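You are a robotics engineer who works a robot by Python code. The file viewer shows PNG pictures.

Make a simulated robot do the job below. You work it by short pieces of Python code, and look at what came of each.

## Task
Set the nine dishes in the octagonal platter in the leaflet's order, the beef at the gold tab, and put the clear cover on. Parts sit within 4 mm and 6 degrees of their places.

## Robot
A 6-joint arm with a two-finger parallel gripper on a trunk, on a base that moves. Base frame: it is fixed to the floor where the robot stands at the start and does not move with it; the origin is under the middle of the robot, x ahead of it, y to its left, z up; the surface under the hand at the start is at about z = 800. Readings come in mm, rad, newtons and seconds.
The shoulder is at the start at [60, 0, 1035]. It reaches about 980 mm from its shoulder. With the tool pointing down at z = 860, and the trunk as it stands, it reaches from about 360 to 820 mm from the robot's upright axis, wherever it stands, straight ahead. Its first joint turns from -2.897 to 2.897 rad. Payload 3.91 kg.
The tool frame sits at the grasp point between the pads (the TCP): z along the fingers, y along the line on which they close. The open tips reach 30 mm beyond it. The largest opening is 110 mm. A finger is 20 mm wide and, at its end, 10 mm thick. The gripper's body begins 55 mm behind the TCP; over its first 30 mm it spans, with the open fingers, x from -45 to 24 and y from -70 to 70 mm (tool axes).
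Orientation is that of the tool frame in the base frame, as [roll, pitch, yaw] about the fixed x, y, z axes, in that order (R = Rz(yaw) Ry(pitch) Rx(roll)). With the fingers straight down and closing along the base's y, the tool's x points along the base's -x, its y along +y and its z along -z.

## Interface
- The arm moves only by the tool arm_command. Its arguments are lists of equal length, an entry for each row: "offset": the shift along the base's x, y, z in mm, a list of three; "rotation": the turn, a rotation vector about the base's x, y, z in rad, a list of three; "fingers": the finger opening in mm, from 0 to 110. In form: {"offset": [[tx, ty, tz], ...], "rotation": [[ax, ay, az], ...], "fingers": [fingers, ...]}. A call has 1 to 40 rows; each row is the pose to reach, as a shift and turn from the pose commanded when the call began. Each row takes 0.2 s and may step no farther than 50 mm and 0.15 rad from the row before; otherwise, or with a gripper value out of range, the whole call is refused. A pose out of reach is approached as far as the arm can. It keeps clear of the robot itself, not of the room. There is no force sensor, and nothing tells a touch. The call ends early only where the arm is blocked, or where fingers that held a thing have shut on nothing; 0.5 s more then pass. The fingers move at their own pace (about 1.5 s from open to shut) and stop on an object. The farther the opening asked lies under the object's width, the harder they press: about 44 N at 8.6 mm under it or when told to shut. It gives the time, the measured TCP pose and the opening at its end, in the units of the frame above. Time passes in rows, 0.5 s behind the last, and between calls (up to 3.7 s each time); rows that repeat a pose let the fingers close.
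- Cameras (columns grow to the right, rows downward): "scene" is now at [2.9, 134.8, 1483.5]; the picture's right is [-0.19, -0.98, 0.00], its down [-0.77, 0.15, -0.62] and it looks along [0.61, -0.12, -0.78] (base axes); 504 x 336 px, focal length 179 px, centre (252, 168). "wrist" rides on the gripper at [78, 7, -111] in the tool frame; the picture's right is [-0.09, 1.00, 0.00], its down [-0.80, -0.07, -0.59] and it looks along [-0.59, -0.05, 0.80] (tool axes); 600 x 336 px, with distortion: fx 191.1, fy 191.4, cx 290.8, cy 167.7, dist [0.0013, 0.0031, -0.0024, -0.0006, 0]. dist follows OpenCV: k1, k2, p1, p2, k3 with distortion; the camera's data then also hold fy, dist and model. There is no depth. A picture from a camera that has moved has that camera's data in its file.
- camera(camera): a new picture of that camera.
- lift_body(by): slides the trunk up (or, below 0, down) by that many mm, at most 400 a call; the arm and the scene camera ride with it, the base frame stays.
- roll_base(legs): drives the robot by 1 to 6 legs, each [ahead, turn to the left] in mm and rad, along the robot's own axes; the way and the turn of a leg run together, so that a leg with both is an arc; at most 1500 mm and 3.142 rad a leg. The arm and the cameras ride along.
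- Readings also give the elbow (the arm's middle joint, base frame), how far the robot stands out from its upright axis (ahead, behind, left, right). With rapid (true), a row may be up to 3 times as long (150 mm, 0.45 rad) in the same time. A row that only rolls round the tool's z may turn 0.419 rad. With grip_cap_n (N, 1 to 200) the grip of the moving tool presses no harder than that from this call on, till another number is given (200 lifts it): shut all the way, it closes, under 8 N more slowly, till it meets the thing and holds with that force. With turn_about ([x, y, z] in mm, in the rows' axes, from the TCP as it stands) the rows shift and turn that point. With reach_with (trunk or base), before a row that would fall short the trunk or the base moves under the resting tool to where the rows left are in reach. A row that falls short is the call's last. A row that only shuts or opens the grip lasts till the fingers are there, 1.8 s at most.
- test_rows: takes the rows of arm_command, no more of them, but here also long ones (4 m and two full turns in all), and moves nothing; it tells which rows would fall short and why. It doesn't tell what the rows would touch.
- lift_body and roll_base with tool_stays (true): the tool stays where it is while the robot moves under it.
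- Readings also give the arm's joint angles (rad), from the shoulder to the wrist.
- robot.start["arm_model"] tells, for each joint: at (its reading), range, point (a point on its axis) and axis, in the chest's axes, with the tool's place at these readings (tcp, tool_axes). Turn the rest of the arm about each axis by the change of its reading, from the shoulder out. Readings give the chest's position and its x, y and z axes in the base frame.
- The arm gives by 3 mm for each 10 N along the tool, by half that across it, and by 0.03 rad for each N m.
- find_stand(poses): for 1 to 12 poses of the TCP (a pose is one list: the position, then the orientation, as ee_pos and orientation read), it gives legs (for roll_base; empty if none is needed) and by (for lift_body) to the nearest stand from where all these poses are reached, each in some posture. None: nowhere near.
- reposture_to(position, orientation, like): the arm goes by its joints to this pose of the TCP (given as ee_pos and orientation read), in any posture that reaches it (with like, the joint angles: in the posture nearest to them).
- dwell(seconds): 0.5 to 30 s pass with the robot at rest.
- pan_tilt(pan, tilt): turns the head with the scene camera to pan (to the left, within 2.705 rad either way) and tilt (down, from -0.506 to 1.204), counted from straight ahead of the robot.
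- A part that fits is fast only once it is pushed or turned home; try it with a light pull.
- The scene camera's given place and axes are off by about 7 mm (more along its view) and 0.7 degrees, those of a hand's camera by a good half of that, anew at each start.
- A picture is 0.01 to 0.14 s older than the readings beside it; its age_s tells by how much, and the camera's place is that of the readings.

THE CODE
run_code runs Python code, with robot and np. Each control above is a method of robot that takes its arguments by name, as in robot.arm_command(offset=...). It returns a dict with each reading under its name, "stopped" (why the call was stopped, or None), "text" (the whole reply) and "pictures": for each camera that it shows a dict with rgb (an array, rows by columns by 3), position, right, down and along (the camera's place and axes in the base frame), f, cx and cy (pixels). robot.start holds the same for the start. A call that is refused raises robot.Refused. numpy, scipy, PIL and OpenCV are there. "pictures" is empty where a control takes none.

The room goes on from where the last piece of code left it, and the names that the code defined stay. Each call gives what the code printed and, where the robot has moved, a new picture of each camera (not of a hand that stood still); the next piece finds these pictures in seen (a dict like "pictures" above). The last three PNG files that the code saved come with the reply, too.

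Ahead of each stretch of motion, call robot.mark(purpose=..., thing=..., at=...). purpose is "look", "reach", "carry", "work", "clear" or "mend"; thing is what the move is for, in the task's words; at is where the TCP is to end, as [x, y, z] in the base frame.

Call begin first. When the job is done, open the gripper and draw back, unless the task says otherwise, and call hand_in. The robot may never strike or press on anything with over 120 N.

Request:
begin()

```text
The code runs in /workdir/runs/start0.
time_s: 0.0
ee_pos: [440.4, -175.1, 1119.8]
orientation: [3.141, 0.001, 3.141]
finger_gap: 110.1
joint angles: [0.431, 0.061, 0.0, 1.901, 0.0, 1.18, -0.431]
elbow: [117.6, -27.3, 1431.7]
trunk travel left (down, up): [-460.0, 150.0]
robot x, y, heading: [2.4, -2.5, -0.002]
stands out: [493.0, 260.0, 263.0, 263.0]
chest position: [-0.6, 1.7, 1035.2]
chest axes: [[1.0, 0.0, -0.0001], [0.0, 1.0, 0.0], [0.0001, 0.0, 1.0]]
head pan, tilt: [-0.19, 0.897]
at 0 s; pictures: scene, wrist
```

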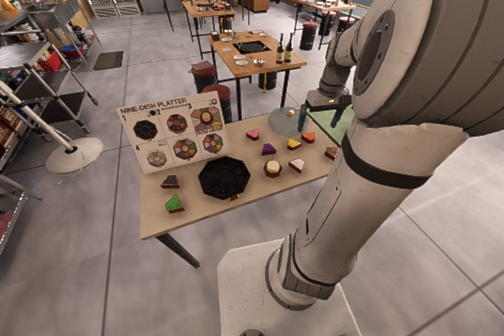

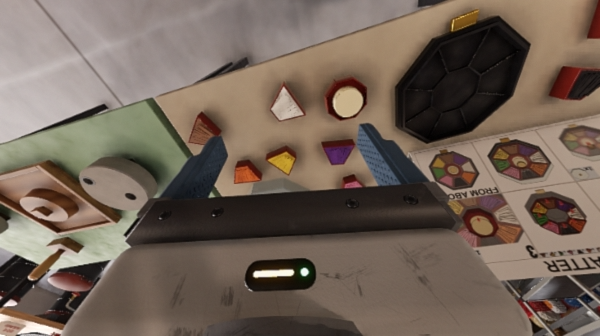

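```python
from PIL import Image
import cv2
s=robot.start
print({k:v for k,v in s.items() if k not in('pictures',)})
for c,p in s['pictures'].items():
    print(c,{k:v for k,v in p.items() if k!='rgb'})
def up(p,box,k,name,rot=False):
    im=Image.fromarray(p['rgb']).crop(box); im=im.resize((im.width*k,im.height*k),Image.LANCZOS)
    if rot: im=im.rotate(180)
    im.save(name)
up(s['pictures']['scene'],(110,80,360,250),5,'a.png')
up(s['pictures']['wrist'],(0,0,600,336),3,'b.png',True)
```

```text
{'stopped': None, 'text': 'time_s: 0.0\nee_pos: [440.4, -175.1, 1119.8]\norientation: [3.141, 0.001, 3.141]\nfinger_gap: 110.1\njoint angles: [0.431, 0.061, 0.0, 1.901, 0.0, 1.18, -0.431]\nelbow: [117.6, -27.3, 1431.7]\ntrunk travel left (down, up): [-460.0, 150.0]\nrobot x, y, heading: [2.4, -2.5, -0.002]\nstands out: [493.0, 260.0, 263.0, 263.0]\nchest position: [-0.6, 1.7, 1035.2]\nchest axes: [[1.0, 0.0, -0.0001], [0.0, 1.0, 0.0], [0.0001, 0.0, 1.0]]\nhead pan, tilt: [-0.19, 0.897]', 'time_s': 0.0, 'ee_pos': [440.4, -175.1, 1119.8], 'orientation': [3.141, 0.001, 3.141], 'finger_gap': 110.1, 'joint angles': [0.431, 0.061, 0.0, 1.901, 0.0, 1.18, -0.431], 'elbow': [117.6, -27.3, 1431.7], 'trunk travel left (down, up)': [-460.0, 150.0], 'robot x, y, heading': [2.4, -2.5, -0.002], 'stands out': [493.0, 260.0, 263.0, 263.0], 'chest position': [-0.6, 1.7, 1035.2], 'chest axes': [[1.0, 0.0, -0.0001], [0.0, 1.0, 0.0], [0.0001, 0.0, 1.0]], 'head pan, tilt': [-0.19, 0.897], 'arm_model': {'at': [0.43162, 0.06178, 0.0, 1.90049, 0.0, 1.17932, -0.43162], 'range': [[-2.86234, 2.86234], [-1.46608, 2.05949], [0.0, 0.0], [0.03491, 2.56563], [-2.86234, 2.86234], [-2.00713, 2.00713], [-3.00197, 3.00197]], 'point': [[59.9, 0.0, -159.8], [59.9, 0.0, 0.2], [66.7, -3.1, 119.9], [116.6, -26.1, 397.1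], [229.1, -78.0, 386.8], [440.3, -175.2, 290.8], [440.3, -175.2, 220.8]], 'axis': [[0.0001, 0.0, -1.0], [0.4184, 0.9083, 0.0], [0.0, 0.0, 0.0], [0.4184, 0.9083, 0.0], [0.8396, -0.3867, -0.3816], [0.4184, 0.9083, 0.0], [0.0, 0.0, -1.0]], 'slides': [False, False, False, False, False, False, False], 'tcp': [440.3, -175.2, 85.8], 'tool_axes': [[-1.0, -0.0001, 0.0], [-0.0001, 1.0, 0.0], [0.0, 0.0, -1.0]]}}
scene {'position': array([   2.9,  134.8, 1483.5]), 'right': array([-0.1885, -0.9821,  0.    ]), 'down': array([-0.7673,  0.1473, -0.6242]), 'along': array([ 0.613 , -0.1177, -0.7813]), 'f': 179.1, 'cx': 252.0, 'cy': 168.0, 'age_s': 0.044}
wrist {'position': array([ 362.8, -168. , 1233.6]), 'right': array([ 8.760e-02,  9.961e-01, -2.000e-04]), 'down': array([ 0.8012, -0.0703,  0.5944]), 'along': array([ 0.5921, -0.0522, -0.8042]), 'f': 191.1, 'cx': 290.8, 'cy': 167.7, 'fy': 191.4, 'dist': array([ 0.0013,  0.0031, -0.0024, -0.0006,  0.    ]), 'model': 'radial', 'age_s': 0.018}
at 0 s; pictures: a.png, b.png
```

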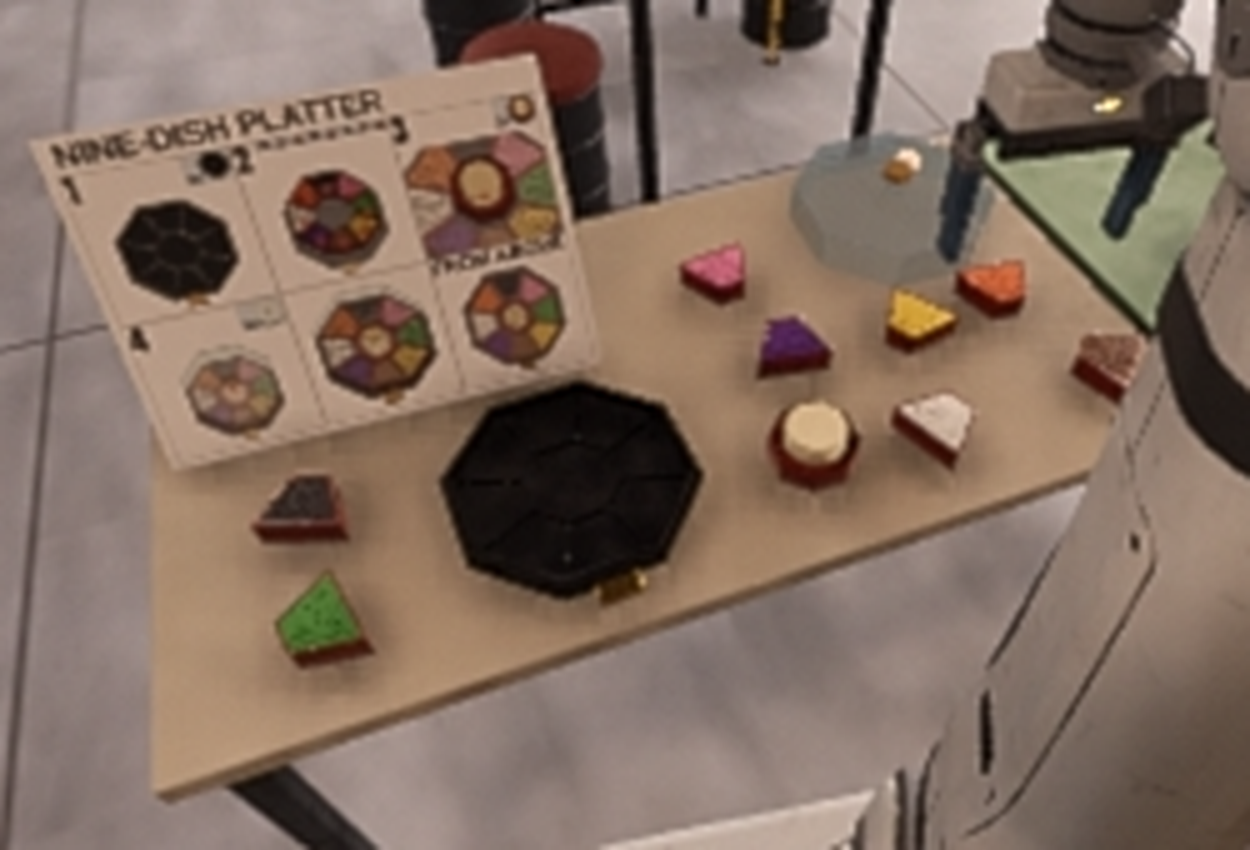

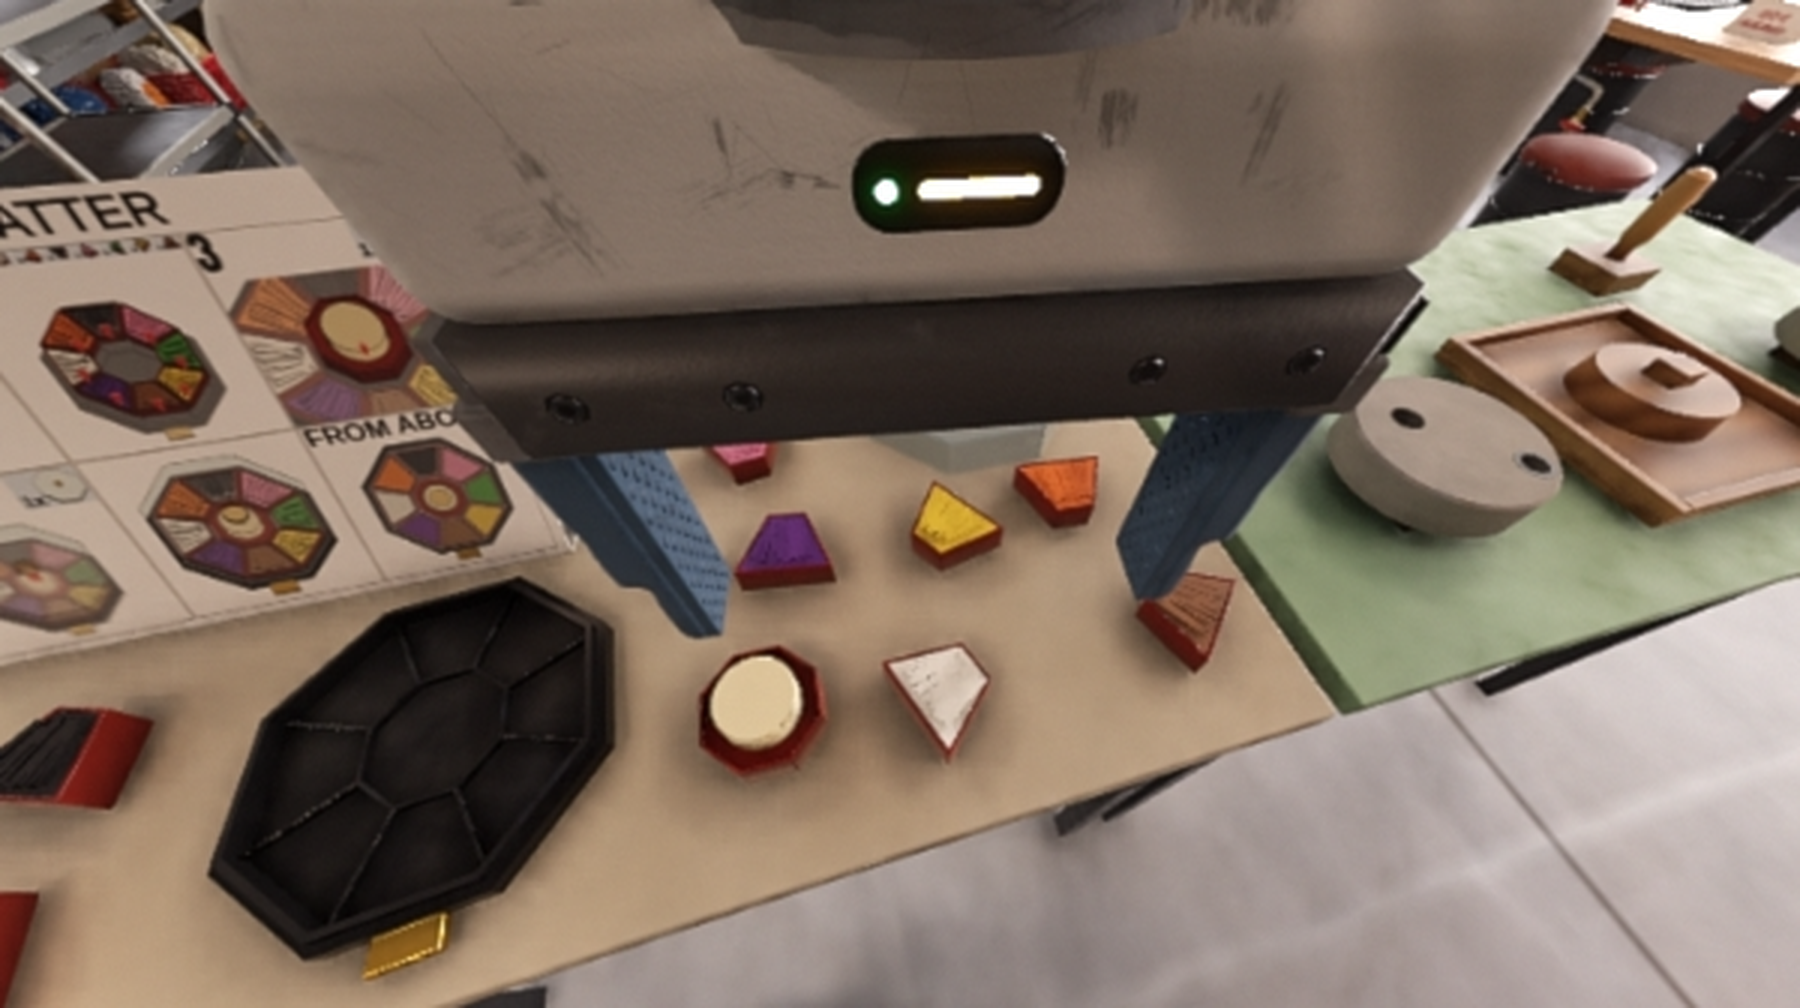

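```python
def snap(cam,n=6):
    ps=[robot.camera(camera=cam)['pictures'][cam] for _ in range(n)]
    p=dict(ps[-1]); p['rgbf']=np.mean([q['rgb'].astype(np.float32) for q in ps],0); p['rgb']=np.clip(p['rgbf']+.5,0,255).astype(np.uint8)
    p['sd']=np.std([q['rgb'].astype(np.float32) for q in ps],0).mean()
    return p
def Rc(p):
    M=np.array([p['right'],p['down'],p['along']],float); u,_,vt=np.linalg.svd(M); return u@vt
def KD(p):
    return np.array([[p['f'],0,p['cx']],[0,p.get('fy',p['f']),p['cy']],[0,0,1.]]),np.array(p.get('dist',np.zeros(5)),float)
def proj(p,P):
    P=np.asarray(P,float); sh=P.shape[:-1]; Q=(P.reshape(-1,3)-p['position'])@Rc(p).T
    K,D=KD(p); x=Q[:,0]/Q[:,2]; y=Q[:,1]/Q[:,2]; r2=x*x+y*y; f=1+D[0]*r2+D[1]*r2*r2+D[4]*r2**3
    xd=x*f+2*D[2]*x*y+D[3]*(r2+2*x*x); yd=y*f+D[2]*(r2+2*y*y)+2*D[3]*x*y
    uv=np.stack([K[0,0]*xd+K[0,2],K[1,1]*yd+K[1,2]],-1); uv[Q[:,2]<=1]=-1e4
    return uv.reshape(sh+(2,))
def ray(p,uv):
    K,D=KD(p); n=cv2.undistortPoints(np.array(uv,float).reshape(-1,1,2),K,D).reshape(-1,2)
    d=np.c_[n,np.ones(len(n))]@Rc(p); return d/np.linalg.norm(d,axis=1)[:,None]
def hit(p,uv,z):
    d=ray(p,uv); t=(z-p['position'][2])/d[:,2]; return p['position']+d*t[:,None]
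def ortho(p,z,x0,x1,y0,y1,k,name=None,grid=50,gam=1.0):
    # picture: up = +x, left = +y
    xs=np.arange(x1,x0,-1/k); ys=np.arange(y1,y0,-1/k); Y,X=np.meshgrid(ys,xs)
    uv=proj(p,np.stack([X,Y,np.full_like(X,z)],-1)).astype(np.float32)
    src=p.get('rgbf',p['rgb'].astype(np.float32))
    im=cv2.remap(src,uv[...,0],uv[...,1],cv2.INTER_CUBIC); im=(255*(np.clip(im,0,255)/255)**gam).astype(np.uint8)
    if grid:
        for x in np.arange(np.ceil(x0/grid)*grid,x1,grid):
            r=int(round((x1-x)*k)); cv2.putText(im,str(int(x)),(2,r),0,.45,(0,255,255),1)
            for y in np.arange(np.ceil(y0/grid)*grid,y1,grid):
                c=int(round((y1-y)*k)); cv2.drawMarker(im,(c,r),(0,255,255),0,7,1)
        for y in np.arange(np.ceil(y0/grid)*grid,y1,grid):
            c=int(round((y1-y)*k)); cv2.putText(im,str(int(y)),(c-10,12),0,.45,(0,255,255),1)
    if name: Image.fromarray(im).save(name)
    return im
S0=snap('scene',10); W0=snap('wrist',10); print(S0['sd'],W0['sd'],S0['position'],W0['position'])
ortho(S0,820,280,850,-560,500,1.5,'a.png'); ortho(W0,820,280,850,-560,500,1.5,'b.png')
up(W0,(400,110,600,290),7,'c.png',True)
```

```text
0.73420864 2.5856462 [   2.9  134.8 1483.5] [ 362.8 -168.  1233.6]
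at 0 s; pictures: a.png, b.png, c.png
```

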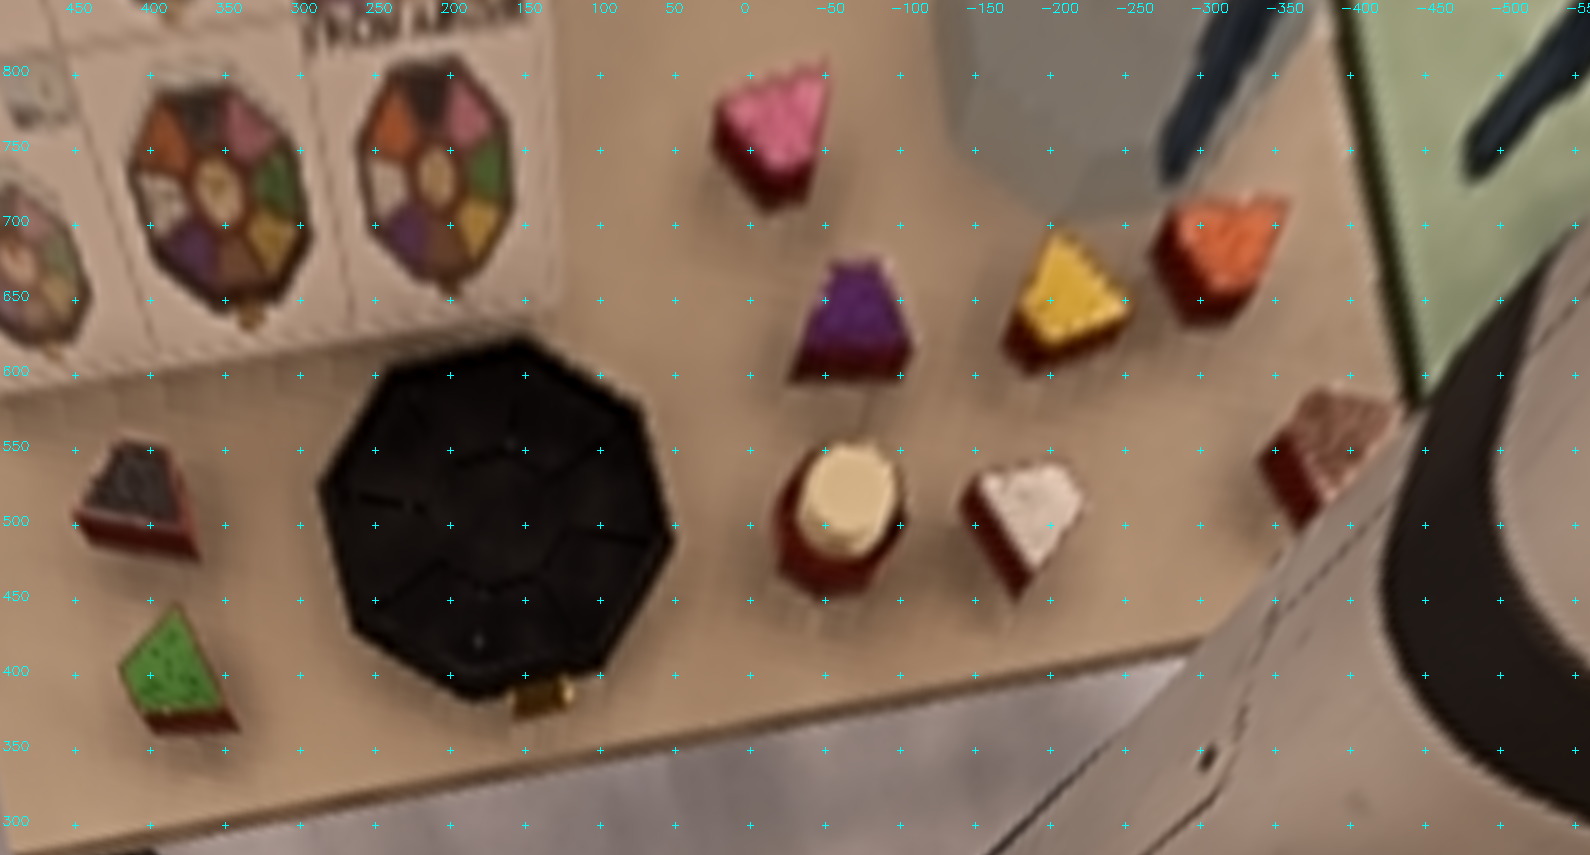

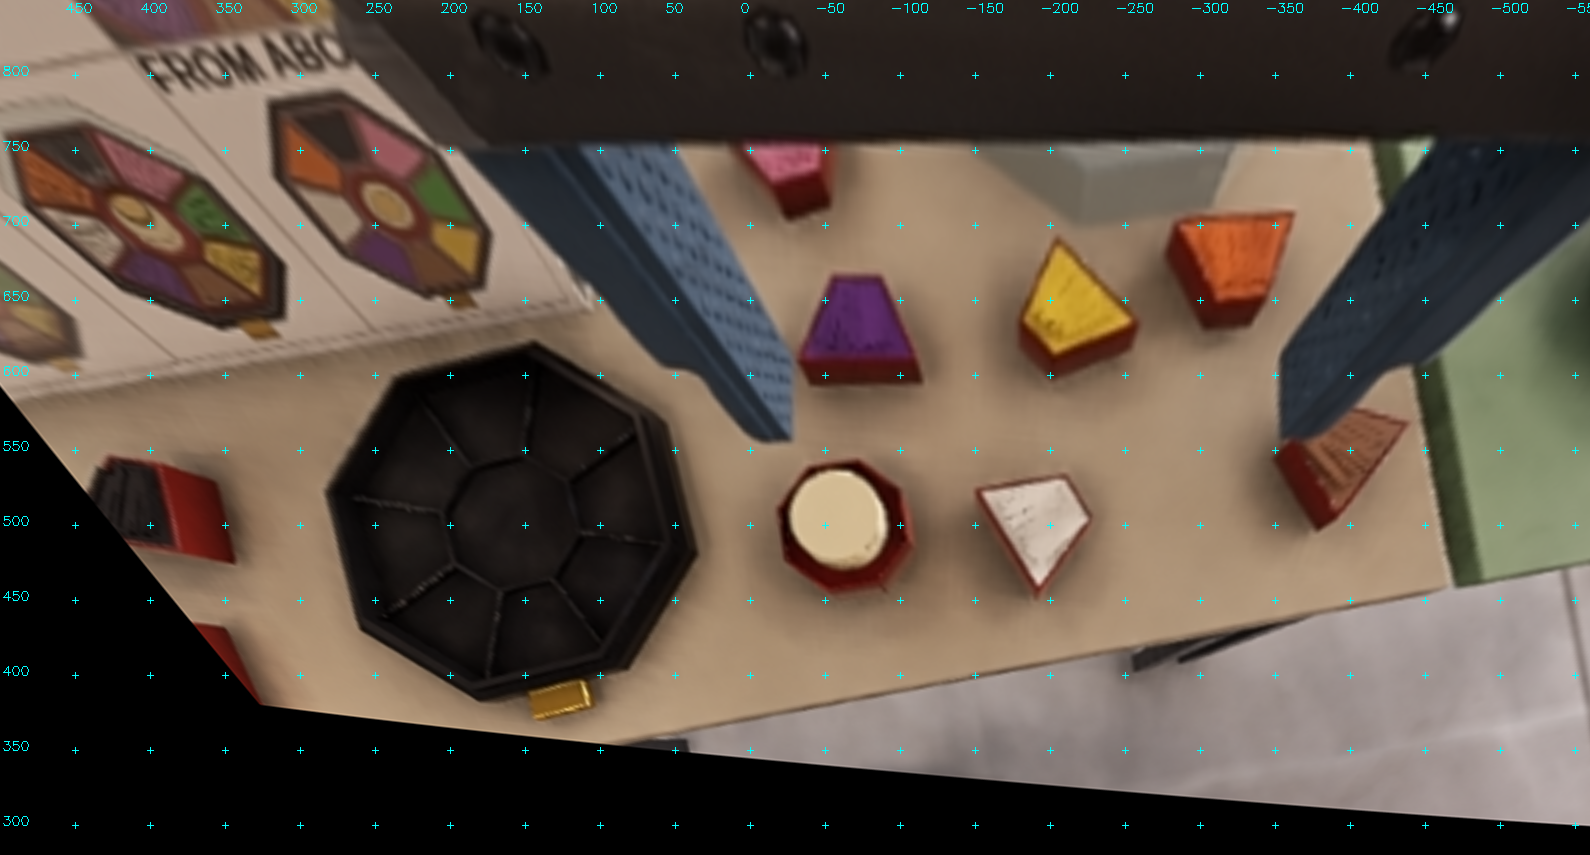

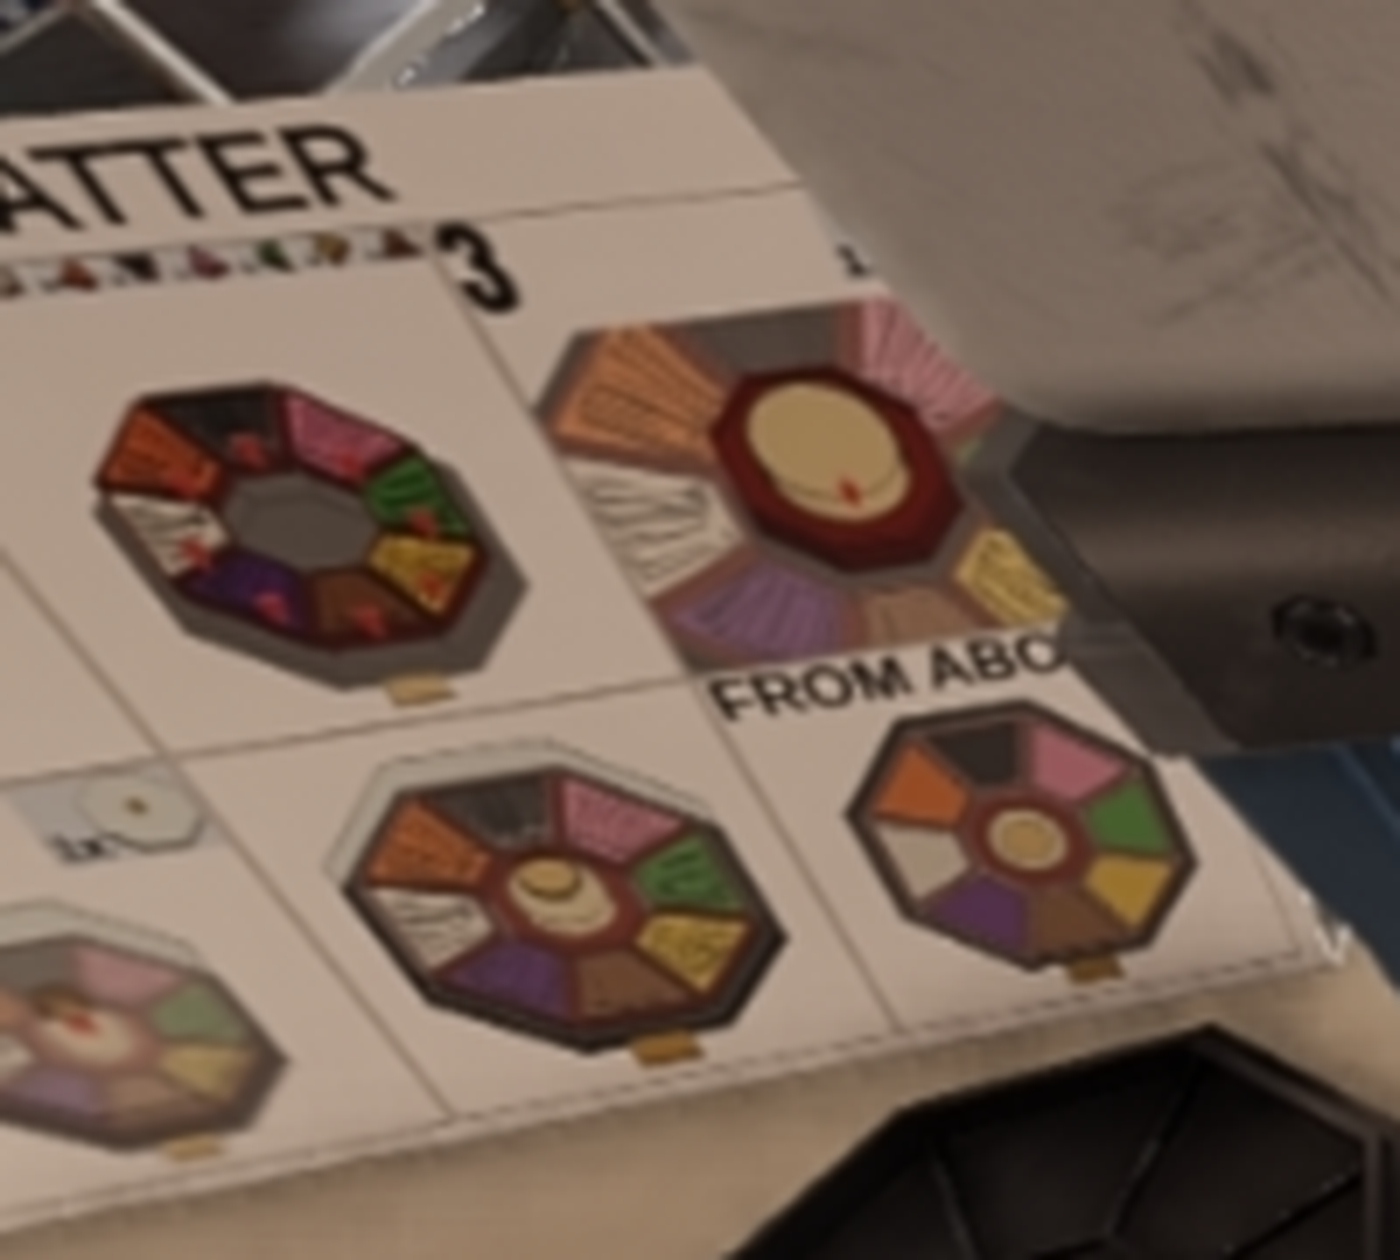

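```python
def zoom(p,box,k,name=None,gam=1.0,step=10,lines=None,pts=None):
    x0,y0,x1,y1=box
    us=x0+(np.arange((x1-x0)*k))/k; vs=y0+(np.arange((y1-y0)*k))/k
    U,V=np.meshgrid(us,vs); src=p.get('rgbf',p['rgb'].astype(np.float32))
    im=cv2.remap(src,U.astype(np.float32),V.astype(np.float32),cv2.INTER_CUBIC); im=(255*(np.clip(im,0,255)/255)**gam).astype(np.uint8)
    if step:
        for u in range(int(np.ceil(x0/step)*step),x1,step):
            cv2.putText(im,str(u),((u-x0)*k-10,12),0,.4,(0,255,255),1)
            for v in range(int(np.ceil(y0/step)*step),y1,step):
                cv2.drawMarker(im,((u-x0)*k,(v-y0)*k),(0,255,255),0,5,1)
        for v in range(int(np.ceil(y0/step)*step),y1,step): cv2.putText(im,str(v),(0,(v-y0)*k+4),0,.4,(0,255,255),1)
    for L in (lines or []):
        a,b=np.array(L[0],float),np.array(L[1],float); col=L[2] if len(L)>2 else (0,255,0)
        q=(proj(p,a+np.linspace(0,1,6)[:,None]*(b-a))-[x0,y0])*k
        cv2.polylines(im,[np.round(q*16).astype(np.int32)],False,col,1,cv2.LINE_AA,4)
    for q in (pts if pts is not None else []):
        cv2.circle(im,(int(round((q[0]-x0)*k)),int(round((q[1]-y0)*k))),2,(255,0,255),-1)
    if name: Image.fromarray(im).save(name)
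    return im
zoom(W0,(180,70,380,195),8,'a.png',.8); zoom(W0,(385,0,600,155),7,'b.png',.5); zoom(S0,(110,85,345,245),7,'c.png',.7)
```

```text
at 0 s; pictures: a.png, b.png, c.png
```

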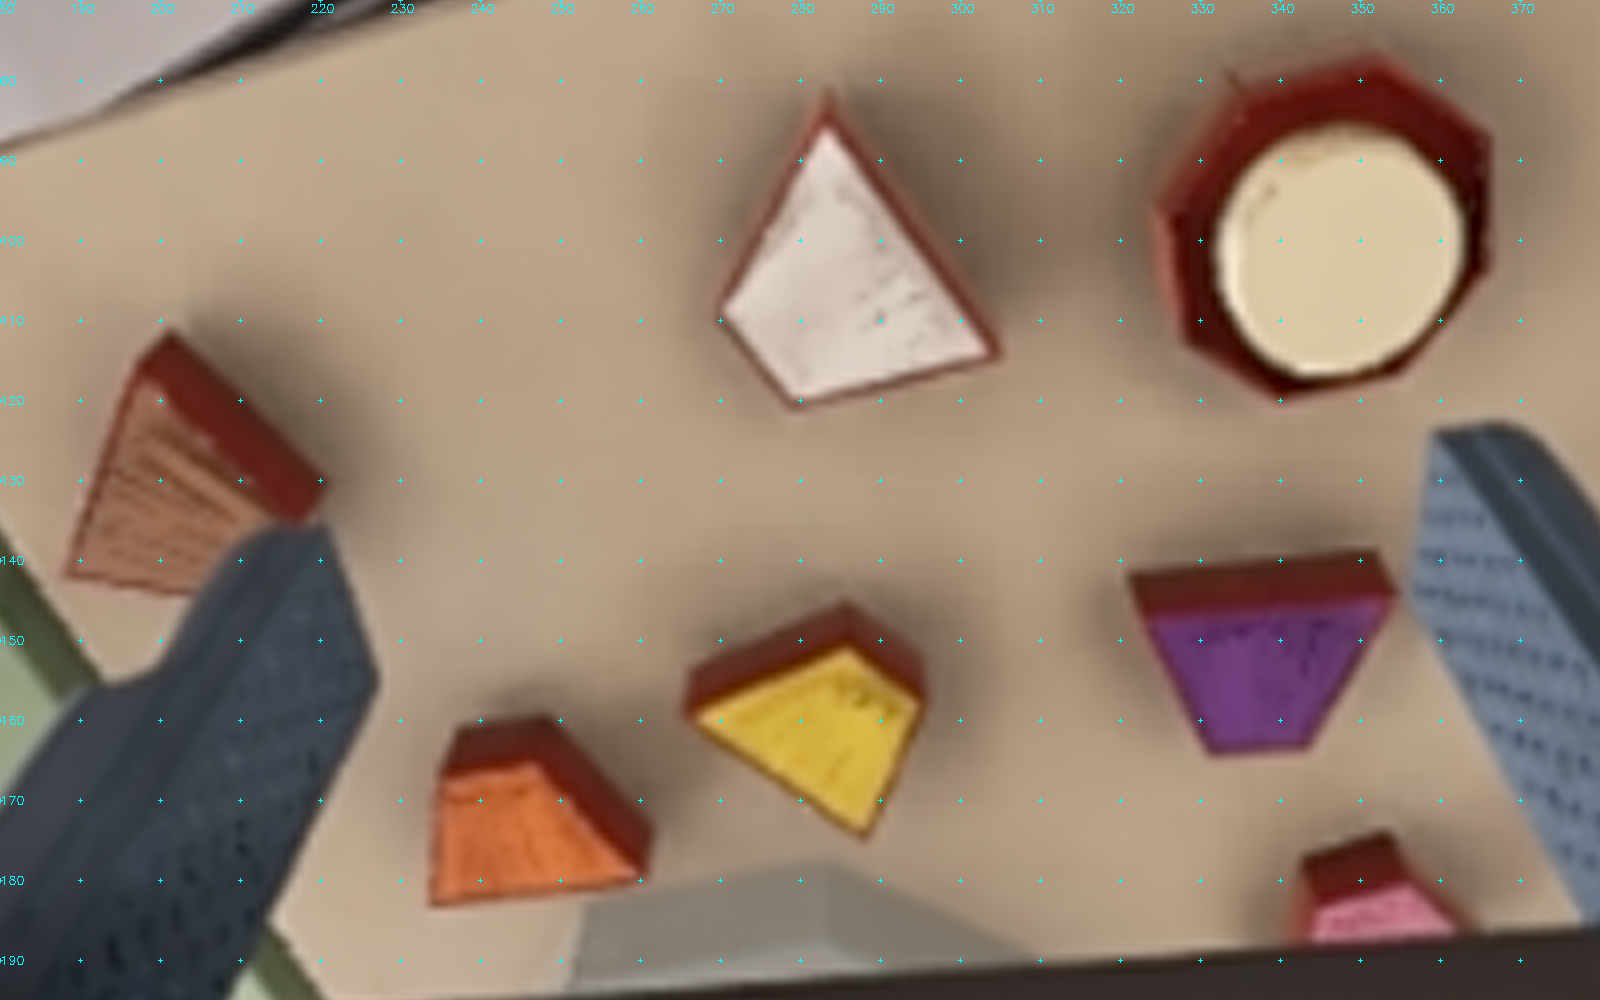

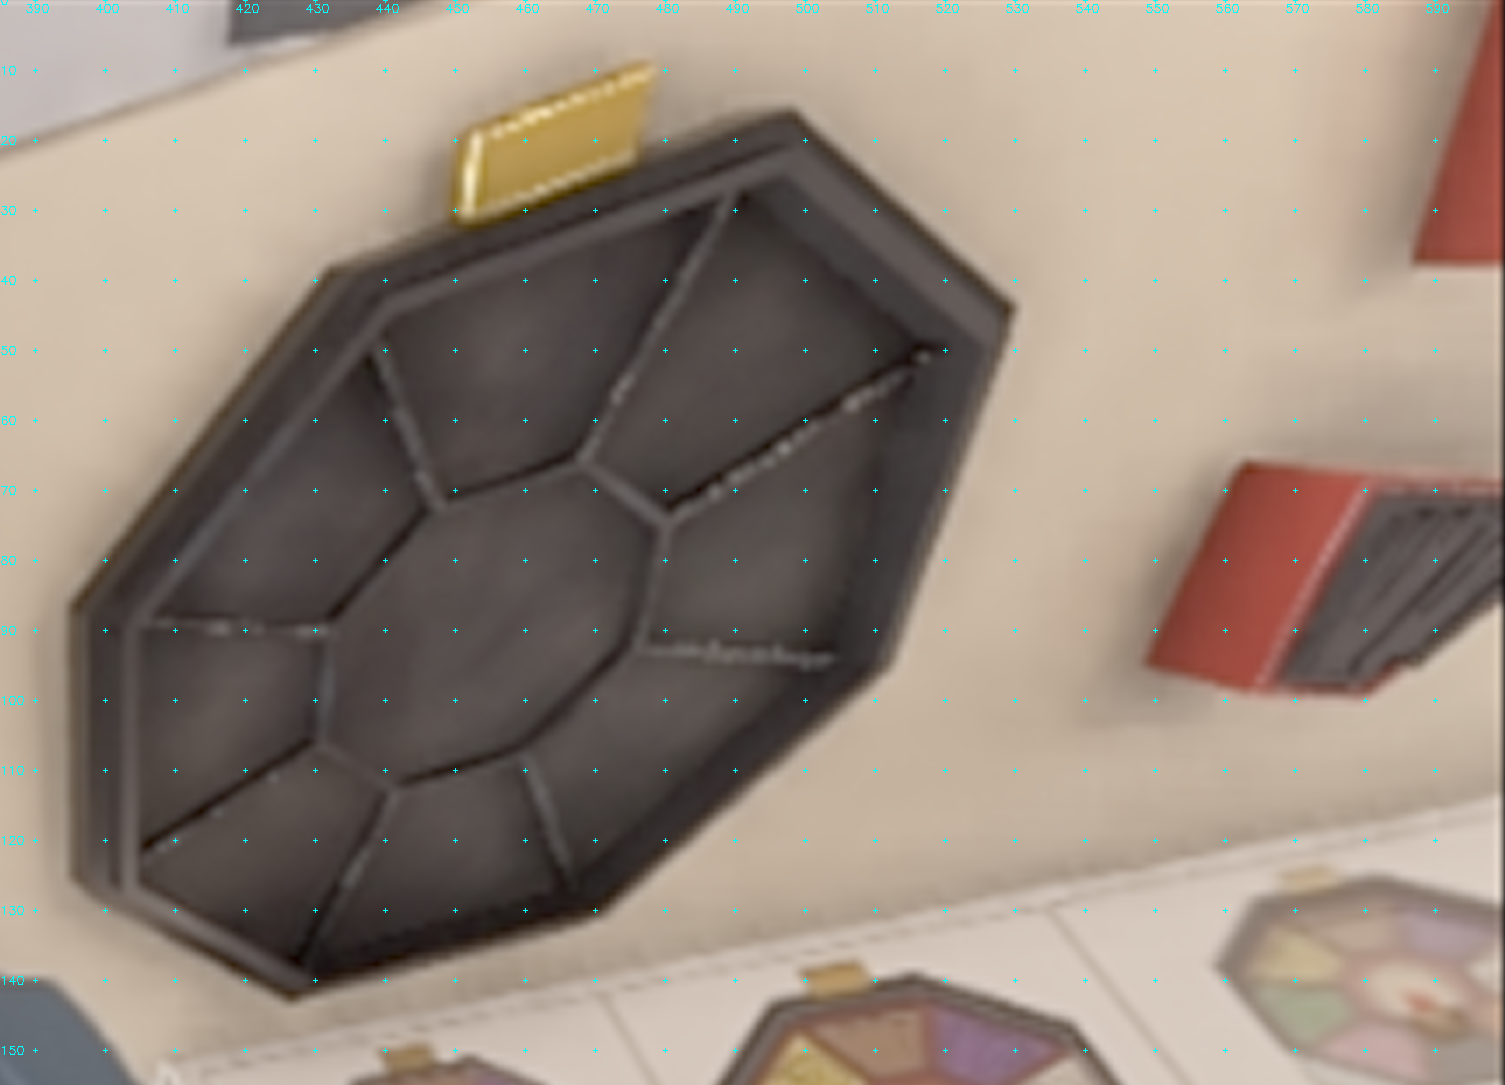

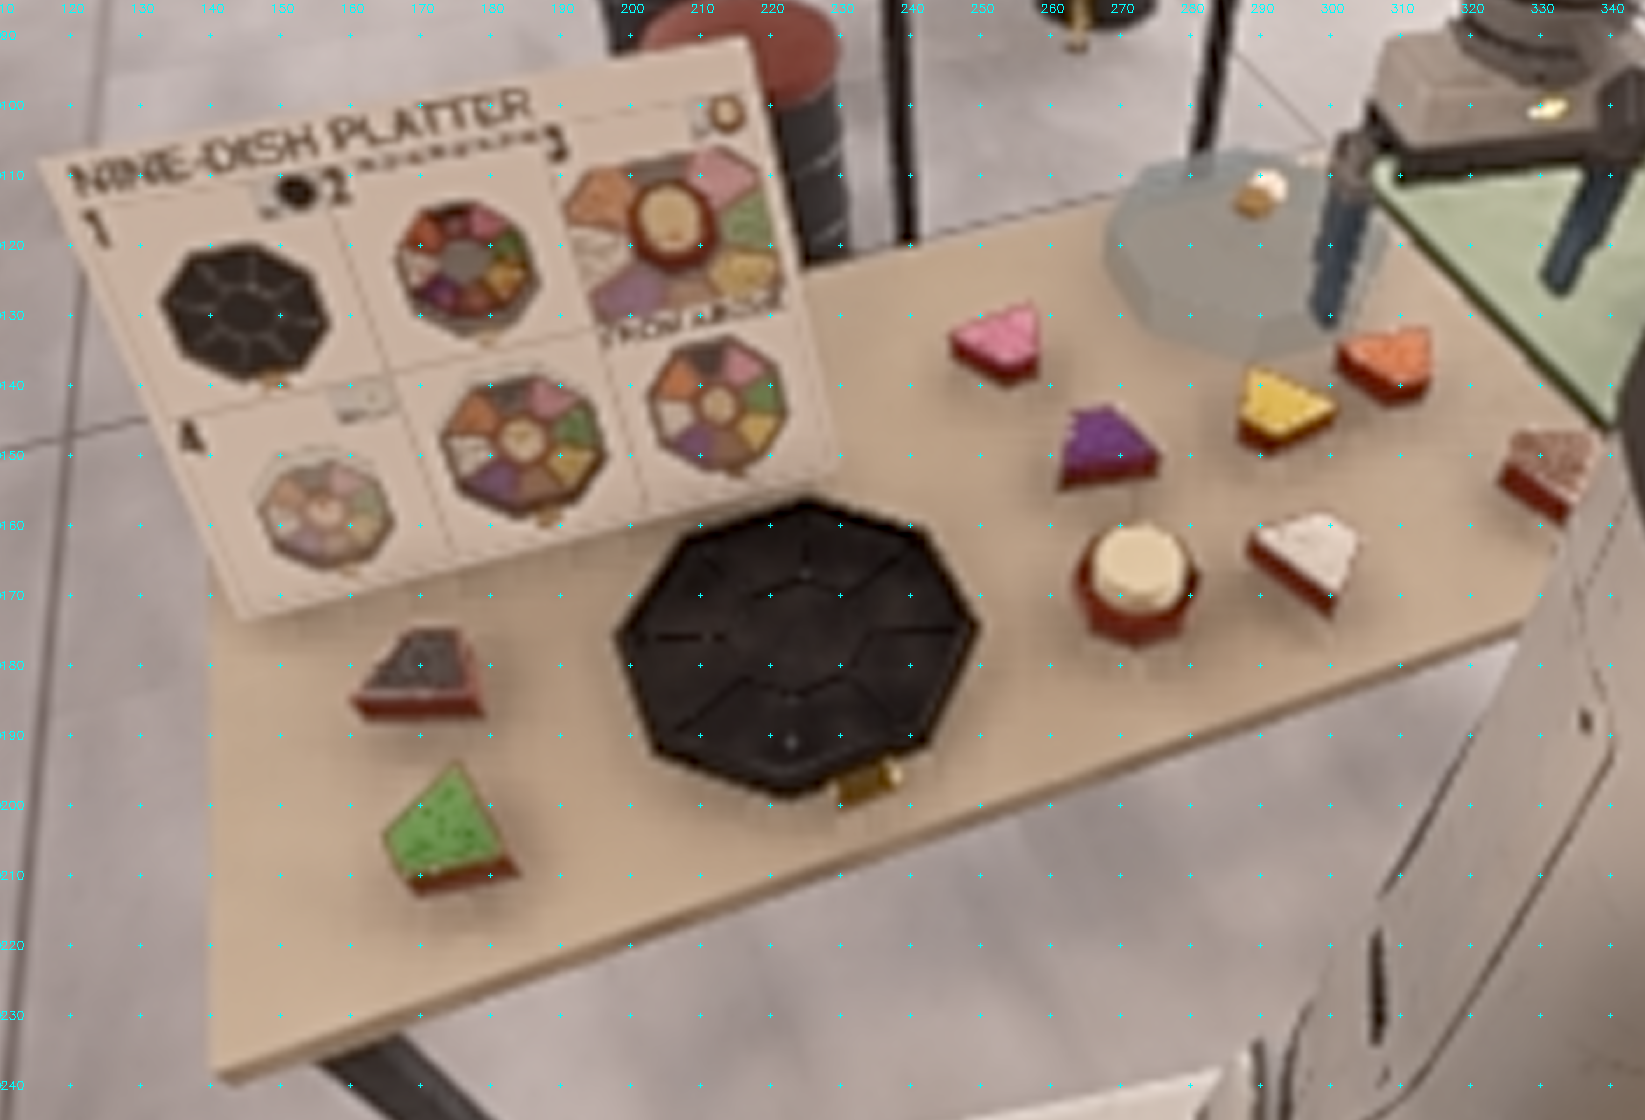

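```python
from scipy.optimize import least_squares
from scipy.spatial.transform import Rotation as Ro
def rz(a): c,s_=np.cos(a),np.sin(a); return np.array([[c,-s_,0],[s_,c,0],[0,0,1.]])
T8=np.tan(np.pi/8)
def dish_local(a,d,h):
    b=a-2*d*T8
    q=np.array([[d/2,-a/2],[d/2,a/2],[-d/2,b/2],[-d/2,-b/2]])
    return np.r_[np.c_[q,np.zeros(4)],np.c_[q,np.full(4,h)]]
def dish_pts(pose,a,d,h,z0): return dish_local(a,d,h)@rz(pose[2]).T+[pose[0],pose[1],z0]
def octa(c,ap,z): 
    an=c[2]+np.pi/8+np.arange(8)*np.pi/4; r=ap/np.cos(np.pi/8); return np.c_[c[0]+r*np.cos(an),c[1]+r*np.sin(an),np.full(8,z)]
D={'beef':[552,-392,-131],'yellow':[640,-210,-46],'green':[398,385,-64],'pink':[760,-25,18],'black':[520,400,170],'orange':[672,-320,2],'white':[500,-195,121],'purple':[634,-72,180]}
for k in D: D[k]=np.array([D[k][0],D[k][1],np.radians(D[k][2])])
A=lambda L:[(180+x/8,70+y/8) for x,y in L]; B=lambda L:[(385+x/7,y/7) for x,y in L]; C=lambda L:[(110+x/7,85+y/7) for x,y in L]
obs=[('W','white',1,A([(1003,355),(795,412),(717,315)])),('W','white',0,A([(828,86)])),
('W','purple',0,A([(1127,573),(1378,548)])),('W','purple',1,A([(1145,615),(1398,592),(1310,750),(1210,759)])),
('W','yellow',1,A([(683,718),(848,645),(927,703),(866,842)])),('W','yellow',0,A([(692,668),(848,600),(920,655)])),
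('W','orange',1,A([(440,775),(540,760),(648,882),(428,908)])),('W','orange',0,A([(460,728),(552,715),(655,828)])),
('W','beef',1,A([(135,370),(65,577)])),('W','beef',0,A([(172,328),(328,485)])),
('W','pink',0,A([(1302,857),(1390,830)])),
('W','black',0,B([(1243,462),(1144,664)])),('W','black',1,B([(1366,480),(1258,692),(1362,698)])),('W','green',0,B([(1413,263)])),
('S','green',1,C([(457,760),(381,838),(408,878),(503,858)])),('S','green',0,C([(521,877),(414,895)])),
('S','black',1,C([(350,698),(474,696),(461,627),(408,628)])),('S','black',0,C([(487,718),(366,720)])),
('S','pink',1,C([(948,340),(1033,302),(1040,352),(1008,366)])),('S','purple',0,C([(1058,491),(1157,478)])),('S','purple',1,C([(1163,456),(1110,404),(1070,410)])),
('S','white',0,C([(1333,617),(1248,562)])),('S','yellow',1,C([(1248,365),(1338,408)])),('S','orange',1,C([(1337,342),(1432,326)])),('S','beef',0,C([(1497,484),(1562,524)])),('S','beef',1,C([(1596,430)]))]
pobs=[('W','top',B([(1015,308),(893,668),(603,915),(293,1000)])),('W','bot',B([(795,107),(330,268),(71,603),(72,880)])),
('W','rib',B([(440,508),(583,460),(668,522),(636,648),(522,757),(395,792),(320,748),(328,630)])),
('S','top',C([(614,635),(680,540),(808,496),(928,532),(982,627)])),('S','bot',C([(655,758),(790,800),(928,750)]))]
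names=list(D)
def camadj(p,dx):
    q=dict(p); R=Ro.from_rotvec(dx[3:]).as_matrix(); M=Rc(p)@R.T
    q['position']=p['position']+dx[:3]; q['right'],q['down'],q['along']=M; return q
def res(x):
    zt,a,d,h=x[:4]; cs={'S':camadj(S0,x[4:10]),'W':camadj(W0,x[10:16])}; pl=x[16:23]; r=[]
    for c,n,top,uv in obs:
        i=names.index(n); P=proj(cs[c],dish_pts(x[23+3*i:26+3*i],a,d,h,zt)[4*top:4*top+4])
        for q in uv: e=P-q; r+=list(e[np.argmin((e**2).sum(1))]/.4)
    for c,t,uv in pobs:
        P=proj(cs[c],{'top':octa(pl,pl[3],zt+pl[4]),'bot':octa(pl,pl[3],zt),'rib':octa(pl,pl[5],zt+pl[6])}[t])
        for q in uv: e=P-q; r+=list(e[np.argmin((e**2).sum(1))]/.4)
    return np.r_[r,x[4:7]/5,x[7:10]/.008,x[10:13]/2.5,x[13:16]/.005,(zt-800)/10]
x0=np.r_[800,77,55,28,np.zeros(12),500,158,np.radians(-165),113,20,42,8,np.concatenate([D[n] for n in names])]
f=least_squares(res,x0,loss='soft_l1',x_scale='jac'); x=f.x; np.set_printoptions(precision=3,suppress=True,linewidth=150)
print(x[:4],x[4:10],x[10:16],x[16:23],np.degrees(x[18]),np.sqrt(np.mean(f.fun**2)),sep='\n')
for i,n in enumerate(names): D[n]=x[23+3*i:26+3*i].copy(); print(n,D[n][:2],np.degrees(D[n][2]))
S0c=camadj(S0,x[4:10]); W0c=camadj(W0,x[10:16]); X0=x.copy()
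def tri(pairs):
    A_=np.zeros((3,3)); b=np.zeros(3)
    for p,uv in pairs:
        d=ray(p,uv)[0]; M=np.eye(3)-np.outer(d,d); A_+=M; b+=M@p['position']
    P=np.linalg.solve(A_,b); return P,[np.round(proj(p,P)-uv,1) for p,uv in pairs]
Lw=lambda x,y:(600-x/7-.5,290-y/7-.5)
for nm,a_,b_ in [('from above ctr',(1027,838),(718,403)),('step2 ctr',(297,522),(467,260)),('step3',(822,443),(668,217)),('3',(478,268),(556,143)),('R',(360,165),(518,102)),('corner',(1345,962),(843,470)),('tab5',(668,1048),(550,518))]:
    print(nm,tri([(W0c,Lw(*a_)),(S0c,C([b_])[0])]))
```

```text
[805.674  76.718  53.767  27.81 ]
[-3.78  -2.546  0.434 -0.002 -0.    -0.002]
[ 0.79   0.582 -0.422  0.002 -0.001 -0.001]
[505.178 165.144  -2.9   112.774  13.21   43.763   9.652]
-166.1778841823914
1.5270911772646683
beef [ 549.011 -384.353] -126.91331042581564
yellow [ 636.303 -208.467] -46.21909747210566
green [390.389 380.64 ] -66.32084675511838
pink [746.938 -24.167] 18.81853662795485
black [513.629 398.366] 171.07902031653163
orange [ 668.918 -318.458] 3.607563035640894
white [ 501.177 -192.375] 122.294179895471
purple [630.832 -72.04 ] 180.4631987791001
from above ctr (array([677.908, 198.775, 866.833]), [array([0.2, 0.5]), array([0.1, 0.2])])
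step2 ctr (array([718.408, 338.324, 980.503]), [array([0.1, 0.3]), array([0. , 0.1])])
step3 (array([743.013, 209.751, 979.99 ]), [array([-0. , -0.1]), array([-0. , -0.1])])
3 (array([ 760.882,  270.051, 1030.115]), [array([0.2, 0.4]), array([0. , 0.2])])
R (array([ 776.485,  288.295, 1051.526]), [array([0.2, 0.5]), array([0. , 0.2])])
corner (array([659.569, 118.033, 802.06 ]), [array([0.1, 0.2]), array([0. , 0.1])])
tab5 (array([631.434, 325.834, 823.489]), [array([0.1, 0.2]), array([0. , 0.1])])
at 0 s; pictures: none, as the robot has not moved
```

```python
from scipy.ndimage import gaussian_filter1d
cmd={'p':np.array([440.3,-175.2,1120.5]),'d':0.0,'g':110.0}
LOG=[]; VIEWS=[]
def plan(wps,vmax=44.,wmax=.135,acc=16.,blend=12.,slow_end=0.,slow_start=0.,vslow=12.):
    # wps: (x,y,z,delta,grip) ; rounded corners, eased speed
    W=np.array([np.r_[cmd['p'],cmd['d'],cmd['g']]]+[np.array(w,float) for w in wps])
    seg=np.maximum(np.maximum(np.linalg.norm(np.diff(W[:,:3],axis=0),axis=1),np.abs(np.diff(W[:,3]))*vmax/wmax),1e-3)
    S=np.r_[0,np.cumsum(seg)]; n=max(int(S[-1]*2),8); s=np.linspace(0,S[-1],n+1)
    Q=np.stack([np.interp(s,S,W[:,i]) for i in range(5)],1)
    if len(W)>2:
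        m=min(n,int(blend*8)); E=np.r_[2*Q[0]-Q[m:0:-1],Q,2*Q[-1]-Q[-2:-m-2:-1]]
        Q=gaussian_filter1d(E,min(blend*2,m/4),axis=0)[m:m+n+1]
    ds=np.maximum(np.maximum(np.linalg.norm(np.diff(Q[:,:3],axis=0),axis=1),np.abs(np.diff(Q[:,3]))*vmax/wmax),1e-6)
    s=np.r_[0,np.cumsum(ds)]; sm=(s[1:]+s[:-1])/2; L=s[-1]
    v=np.minimum(vmax,np.minimum(np.sqrt(2*acc*sm),np.sqrt(2*acc*(L-sm))))
    if slow_end: v=np.minimum(v,np.sqrt(vslow**2+2*acc*np.maximum(0,L-sm-slow_end)))
    if slow_start: v=np.minimum(v,np.sqrt(vslow**2+2*acc*np.maximum(0,sm-slow_start)))
    t=np.r_[0,np.cumsum(ds/v)]; N=max(1,int(np.ceil(t[-1]))); tt=np.linspace(0,t[-1],N+1)[1:]
    R=np.stack([np.interp(tt,t,Q[:,i]) for i in range(5)],1); R[-1]=W[-1]; return R
def rowargs(R): return dict(offset=(R[:,:3]-cmd['p']).tolist(),rotation=[[0,0,float(a-cmd['d'])] for a in R[:,3]],fingers=[float(np.clip(g,0,110)) for g in R[:,4]])
def run(R,**kw):
    R=np.array(R,float); r=robot.arm_command(**rowargs(R),**kw)
    cmd['p']=R[-1,:3].copy(); cmd['d']=R[-1,3]; cmd['g']=R[-1,4]
    LOG.append((R[-1].copy(),r))
    print('rows',len(R),'t',r['time_s'],'cmd',cmd['p'].round(1),round(np.degrees(cmd['d']),1),'read',r['ee_pos'],r['orientation'],'dyaw',round(np.degrees((r['orientation'][2]-cmd['d'])%(2*np.pi)-np.pi),2),'gap',r['finger_gap'],'stopped',r['stopped'],'trunk',r['trunk travel left (down, up)'])
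    if r['stopped']: print(r['text']); raise RuntimeError('stopped')
    return r
def test(R): return robot.test_rows(**rowargs(np.array(R,float)))['text']
rad=np.radians
seq=[(549,-384,850,-37),(435,148,855,-76),(636,-208,850,44),(468,103,855,-31),(390,381,850,24),(522,95,855,14),(747,-24,850,109),(747,-24,920,109),(567,128,855,59)]
print(test([(a,b,c,rad(d),80) for a,b,c,d in seq]))
print(test([(514,398,850,rad(81),80),(575,182,855,rad(-76),80),(669,-318,850,rad(-86),80),(800,-240,900,0,80)]))
robot.mark(purpose='reach',thing='beef dish',at=[549,-384,850])
r=run(plan([(549,-384,950,rad(-37),80),(549,-384,910,rad(-37),80)]))
def view(tag,r,state=None,held=None):
    p=snap('wrist',6); p.update(tag=tag,ee=np.array(r['ee_pos']),rpy=np.array(r['orientation']),gap=r['finger_gap'],cmd=np.r_[cmd['p'],cmd['d']],held=held,q=np.array(r['joint angles'])); VIEWS.append(p)
    Rt=Ro.from_euler('xyz',p['rpy']).as_matrix(); print(tag,'cam in tool',Rt.T@(p['position']-p['ee']),(Rc(p)@Rt).round(4).ravel()); return p
W0.update(tag='start',ee=np.array(s['ee_pos']),rpy=np.array(s['orientation']),gap=110.1,cmd=np.array([440.3,-175.2,1120.5,0]),held=None,q=np.array(s['joint angles'])); VIEWS.append(W0)
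v=view('pre beef',r); print(r['text'])
def dish_lines(pose,z0,a,d,h,col=(0,255,0)):
    P=dish_pts(pose,a,d,h,z0); return [(P[i+o],P[(i+1)%4+o],col) for i in range(4) for o in(0,4)]+[(P[i],P[i+4],col) for i in range(4)]
zoom(v,(100,0,600,220),3,'a.png',.8,step=20,lines=sum([dish_lines(D[n],*X0[:4]) for n in D],[]))
```

```text
every row is in reach
would fall short: row 4 (row 4: the arm is stretched; short by 10.0 mm and 0.087 rad; no clear posture reaches the last pose from here; it does with the base 100.0 mm ahead and 0.0 to the left; it does with the tool turned by [0.0, -0.524, 0.0] rad about the base axes; with reach_with the robot looks for a place from which the rows are in reach)
rows 11 t 2.6 cmd [ 549. -384.  910.] -37.0 read [549.8, -384.7, 908.5] [3.139, 0.002, 2.497] dyaw 0.07 gap 80.1 stopped None trunk [-460.0, 150.0]
pre beef cam in tool [  78.219    6.63  -114.14 ] [-0.091  0.996  0.002 -0.801 -0.072 -0.594 -0.591 -0.055  0.805]
time_s: 2.6
ee_pos: [549.8, -384.7, 908.5]
orientation: [3.139, 0.002, 2.497]
finger_gap: 80.1
joint angles: [0.667, 0.75, 0.0, 1.45, 0.002, 0.941, -0.021]
elbow: [297.6, -186.5, 1301.0]
joints allow a turn about the tool's z of: [2.967, -2.967]
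trunk travel left (down, up): [-460.0, 150.0]
robot x, y, heading: [2.4, -2.5, -0.002]
stands out: [607.0, 260.0, 263.0, 444.0]
chest position: [-0.5, 1.7, 1035.2]
chest axes: [[1.0, 0.0, -0.0002], [0.0, 1.0, 0.0], [0.0002, 0.0, 1.0]]
head pan, tilt: [-0.19, 0.897]
at 3 s; pictures: scene, wrist, a.png
```

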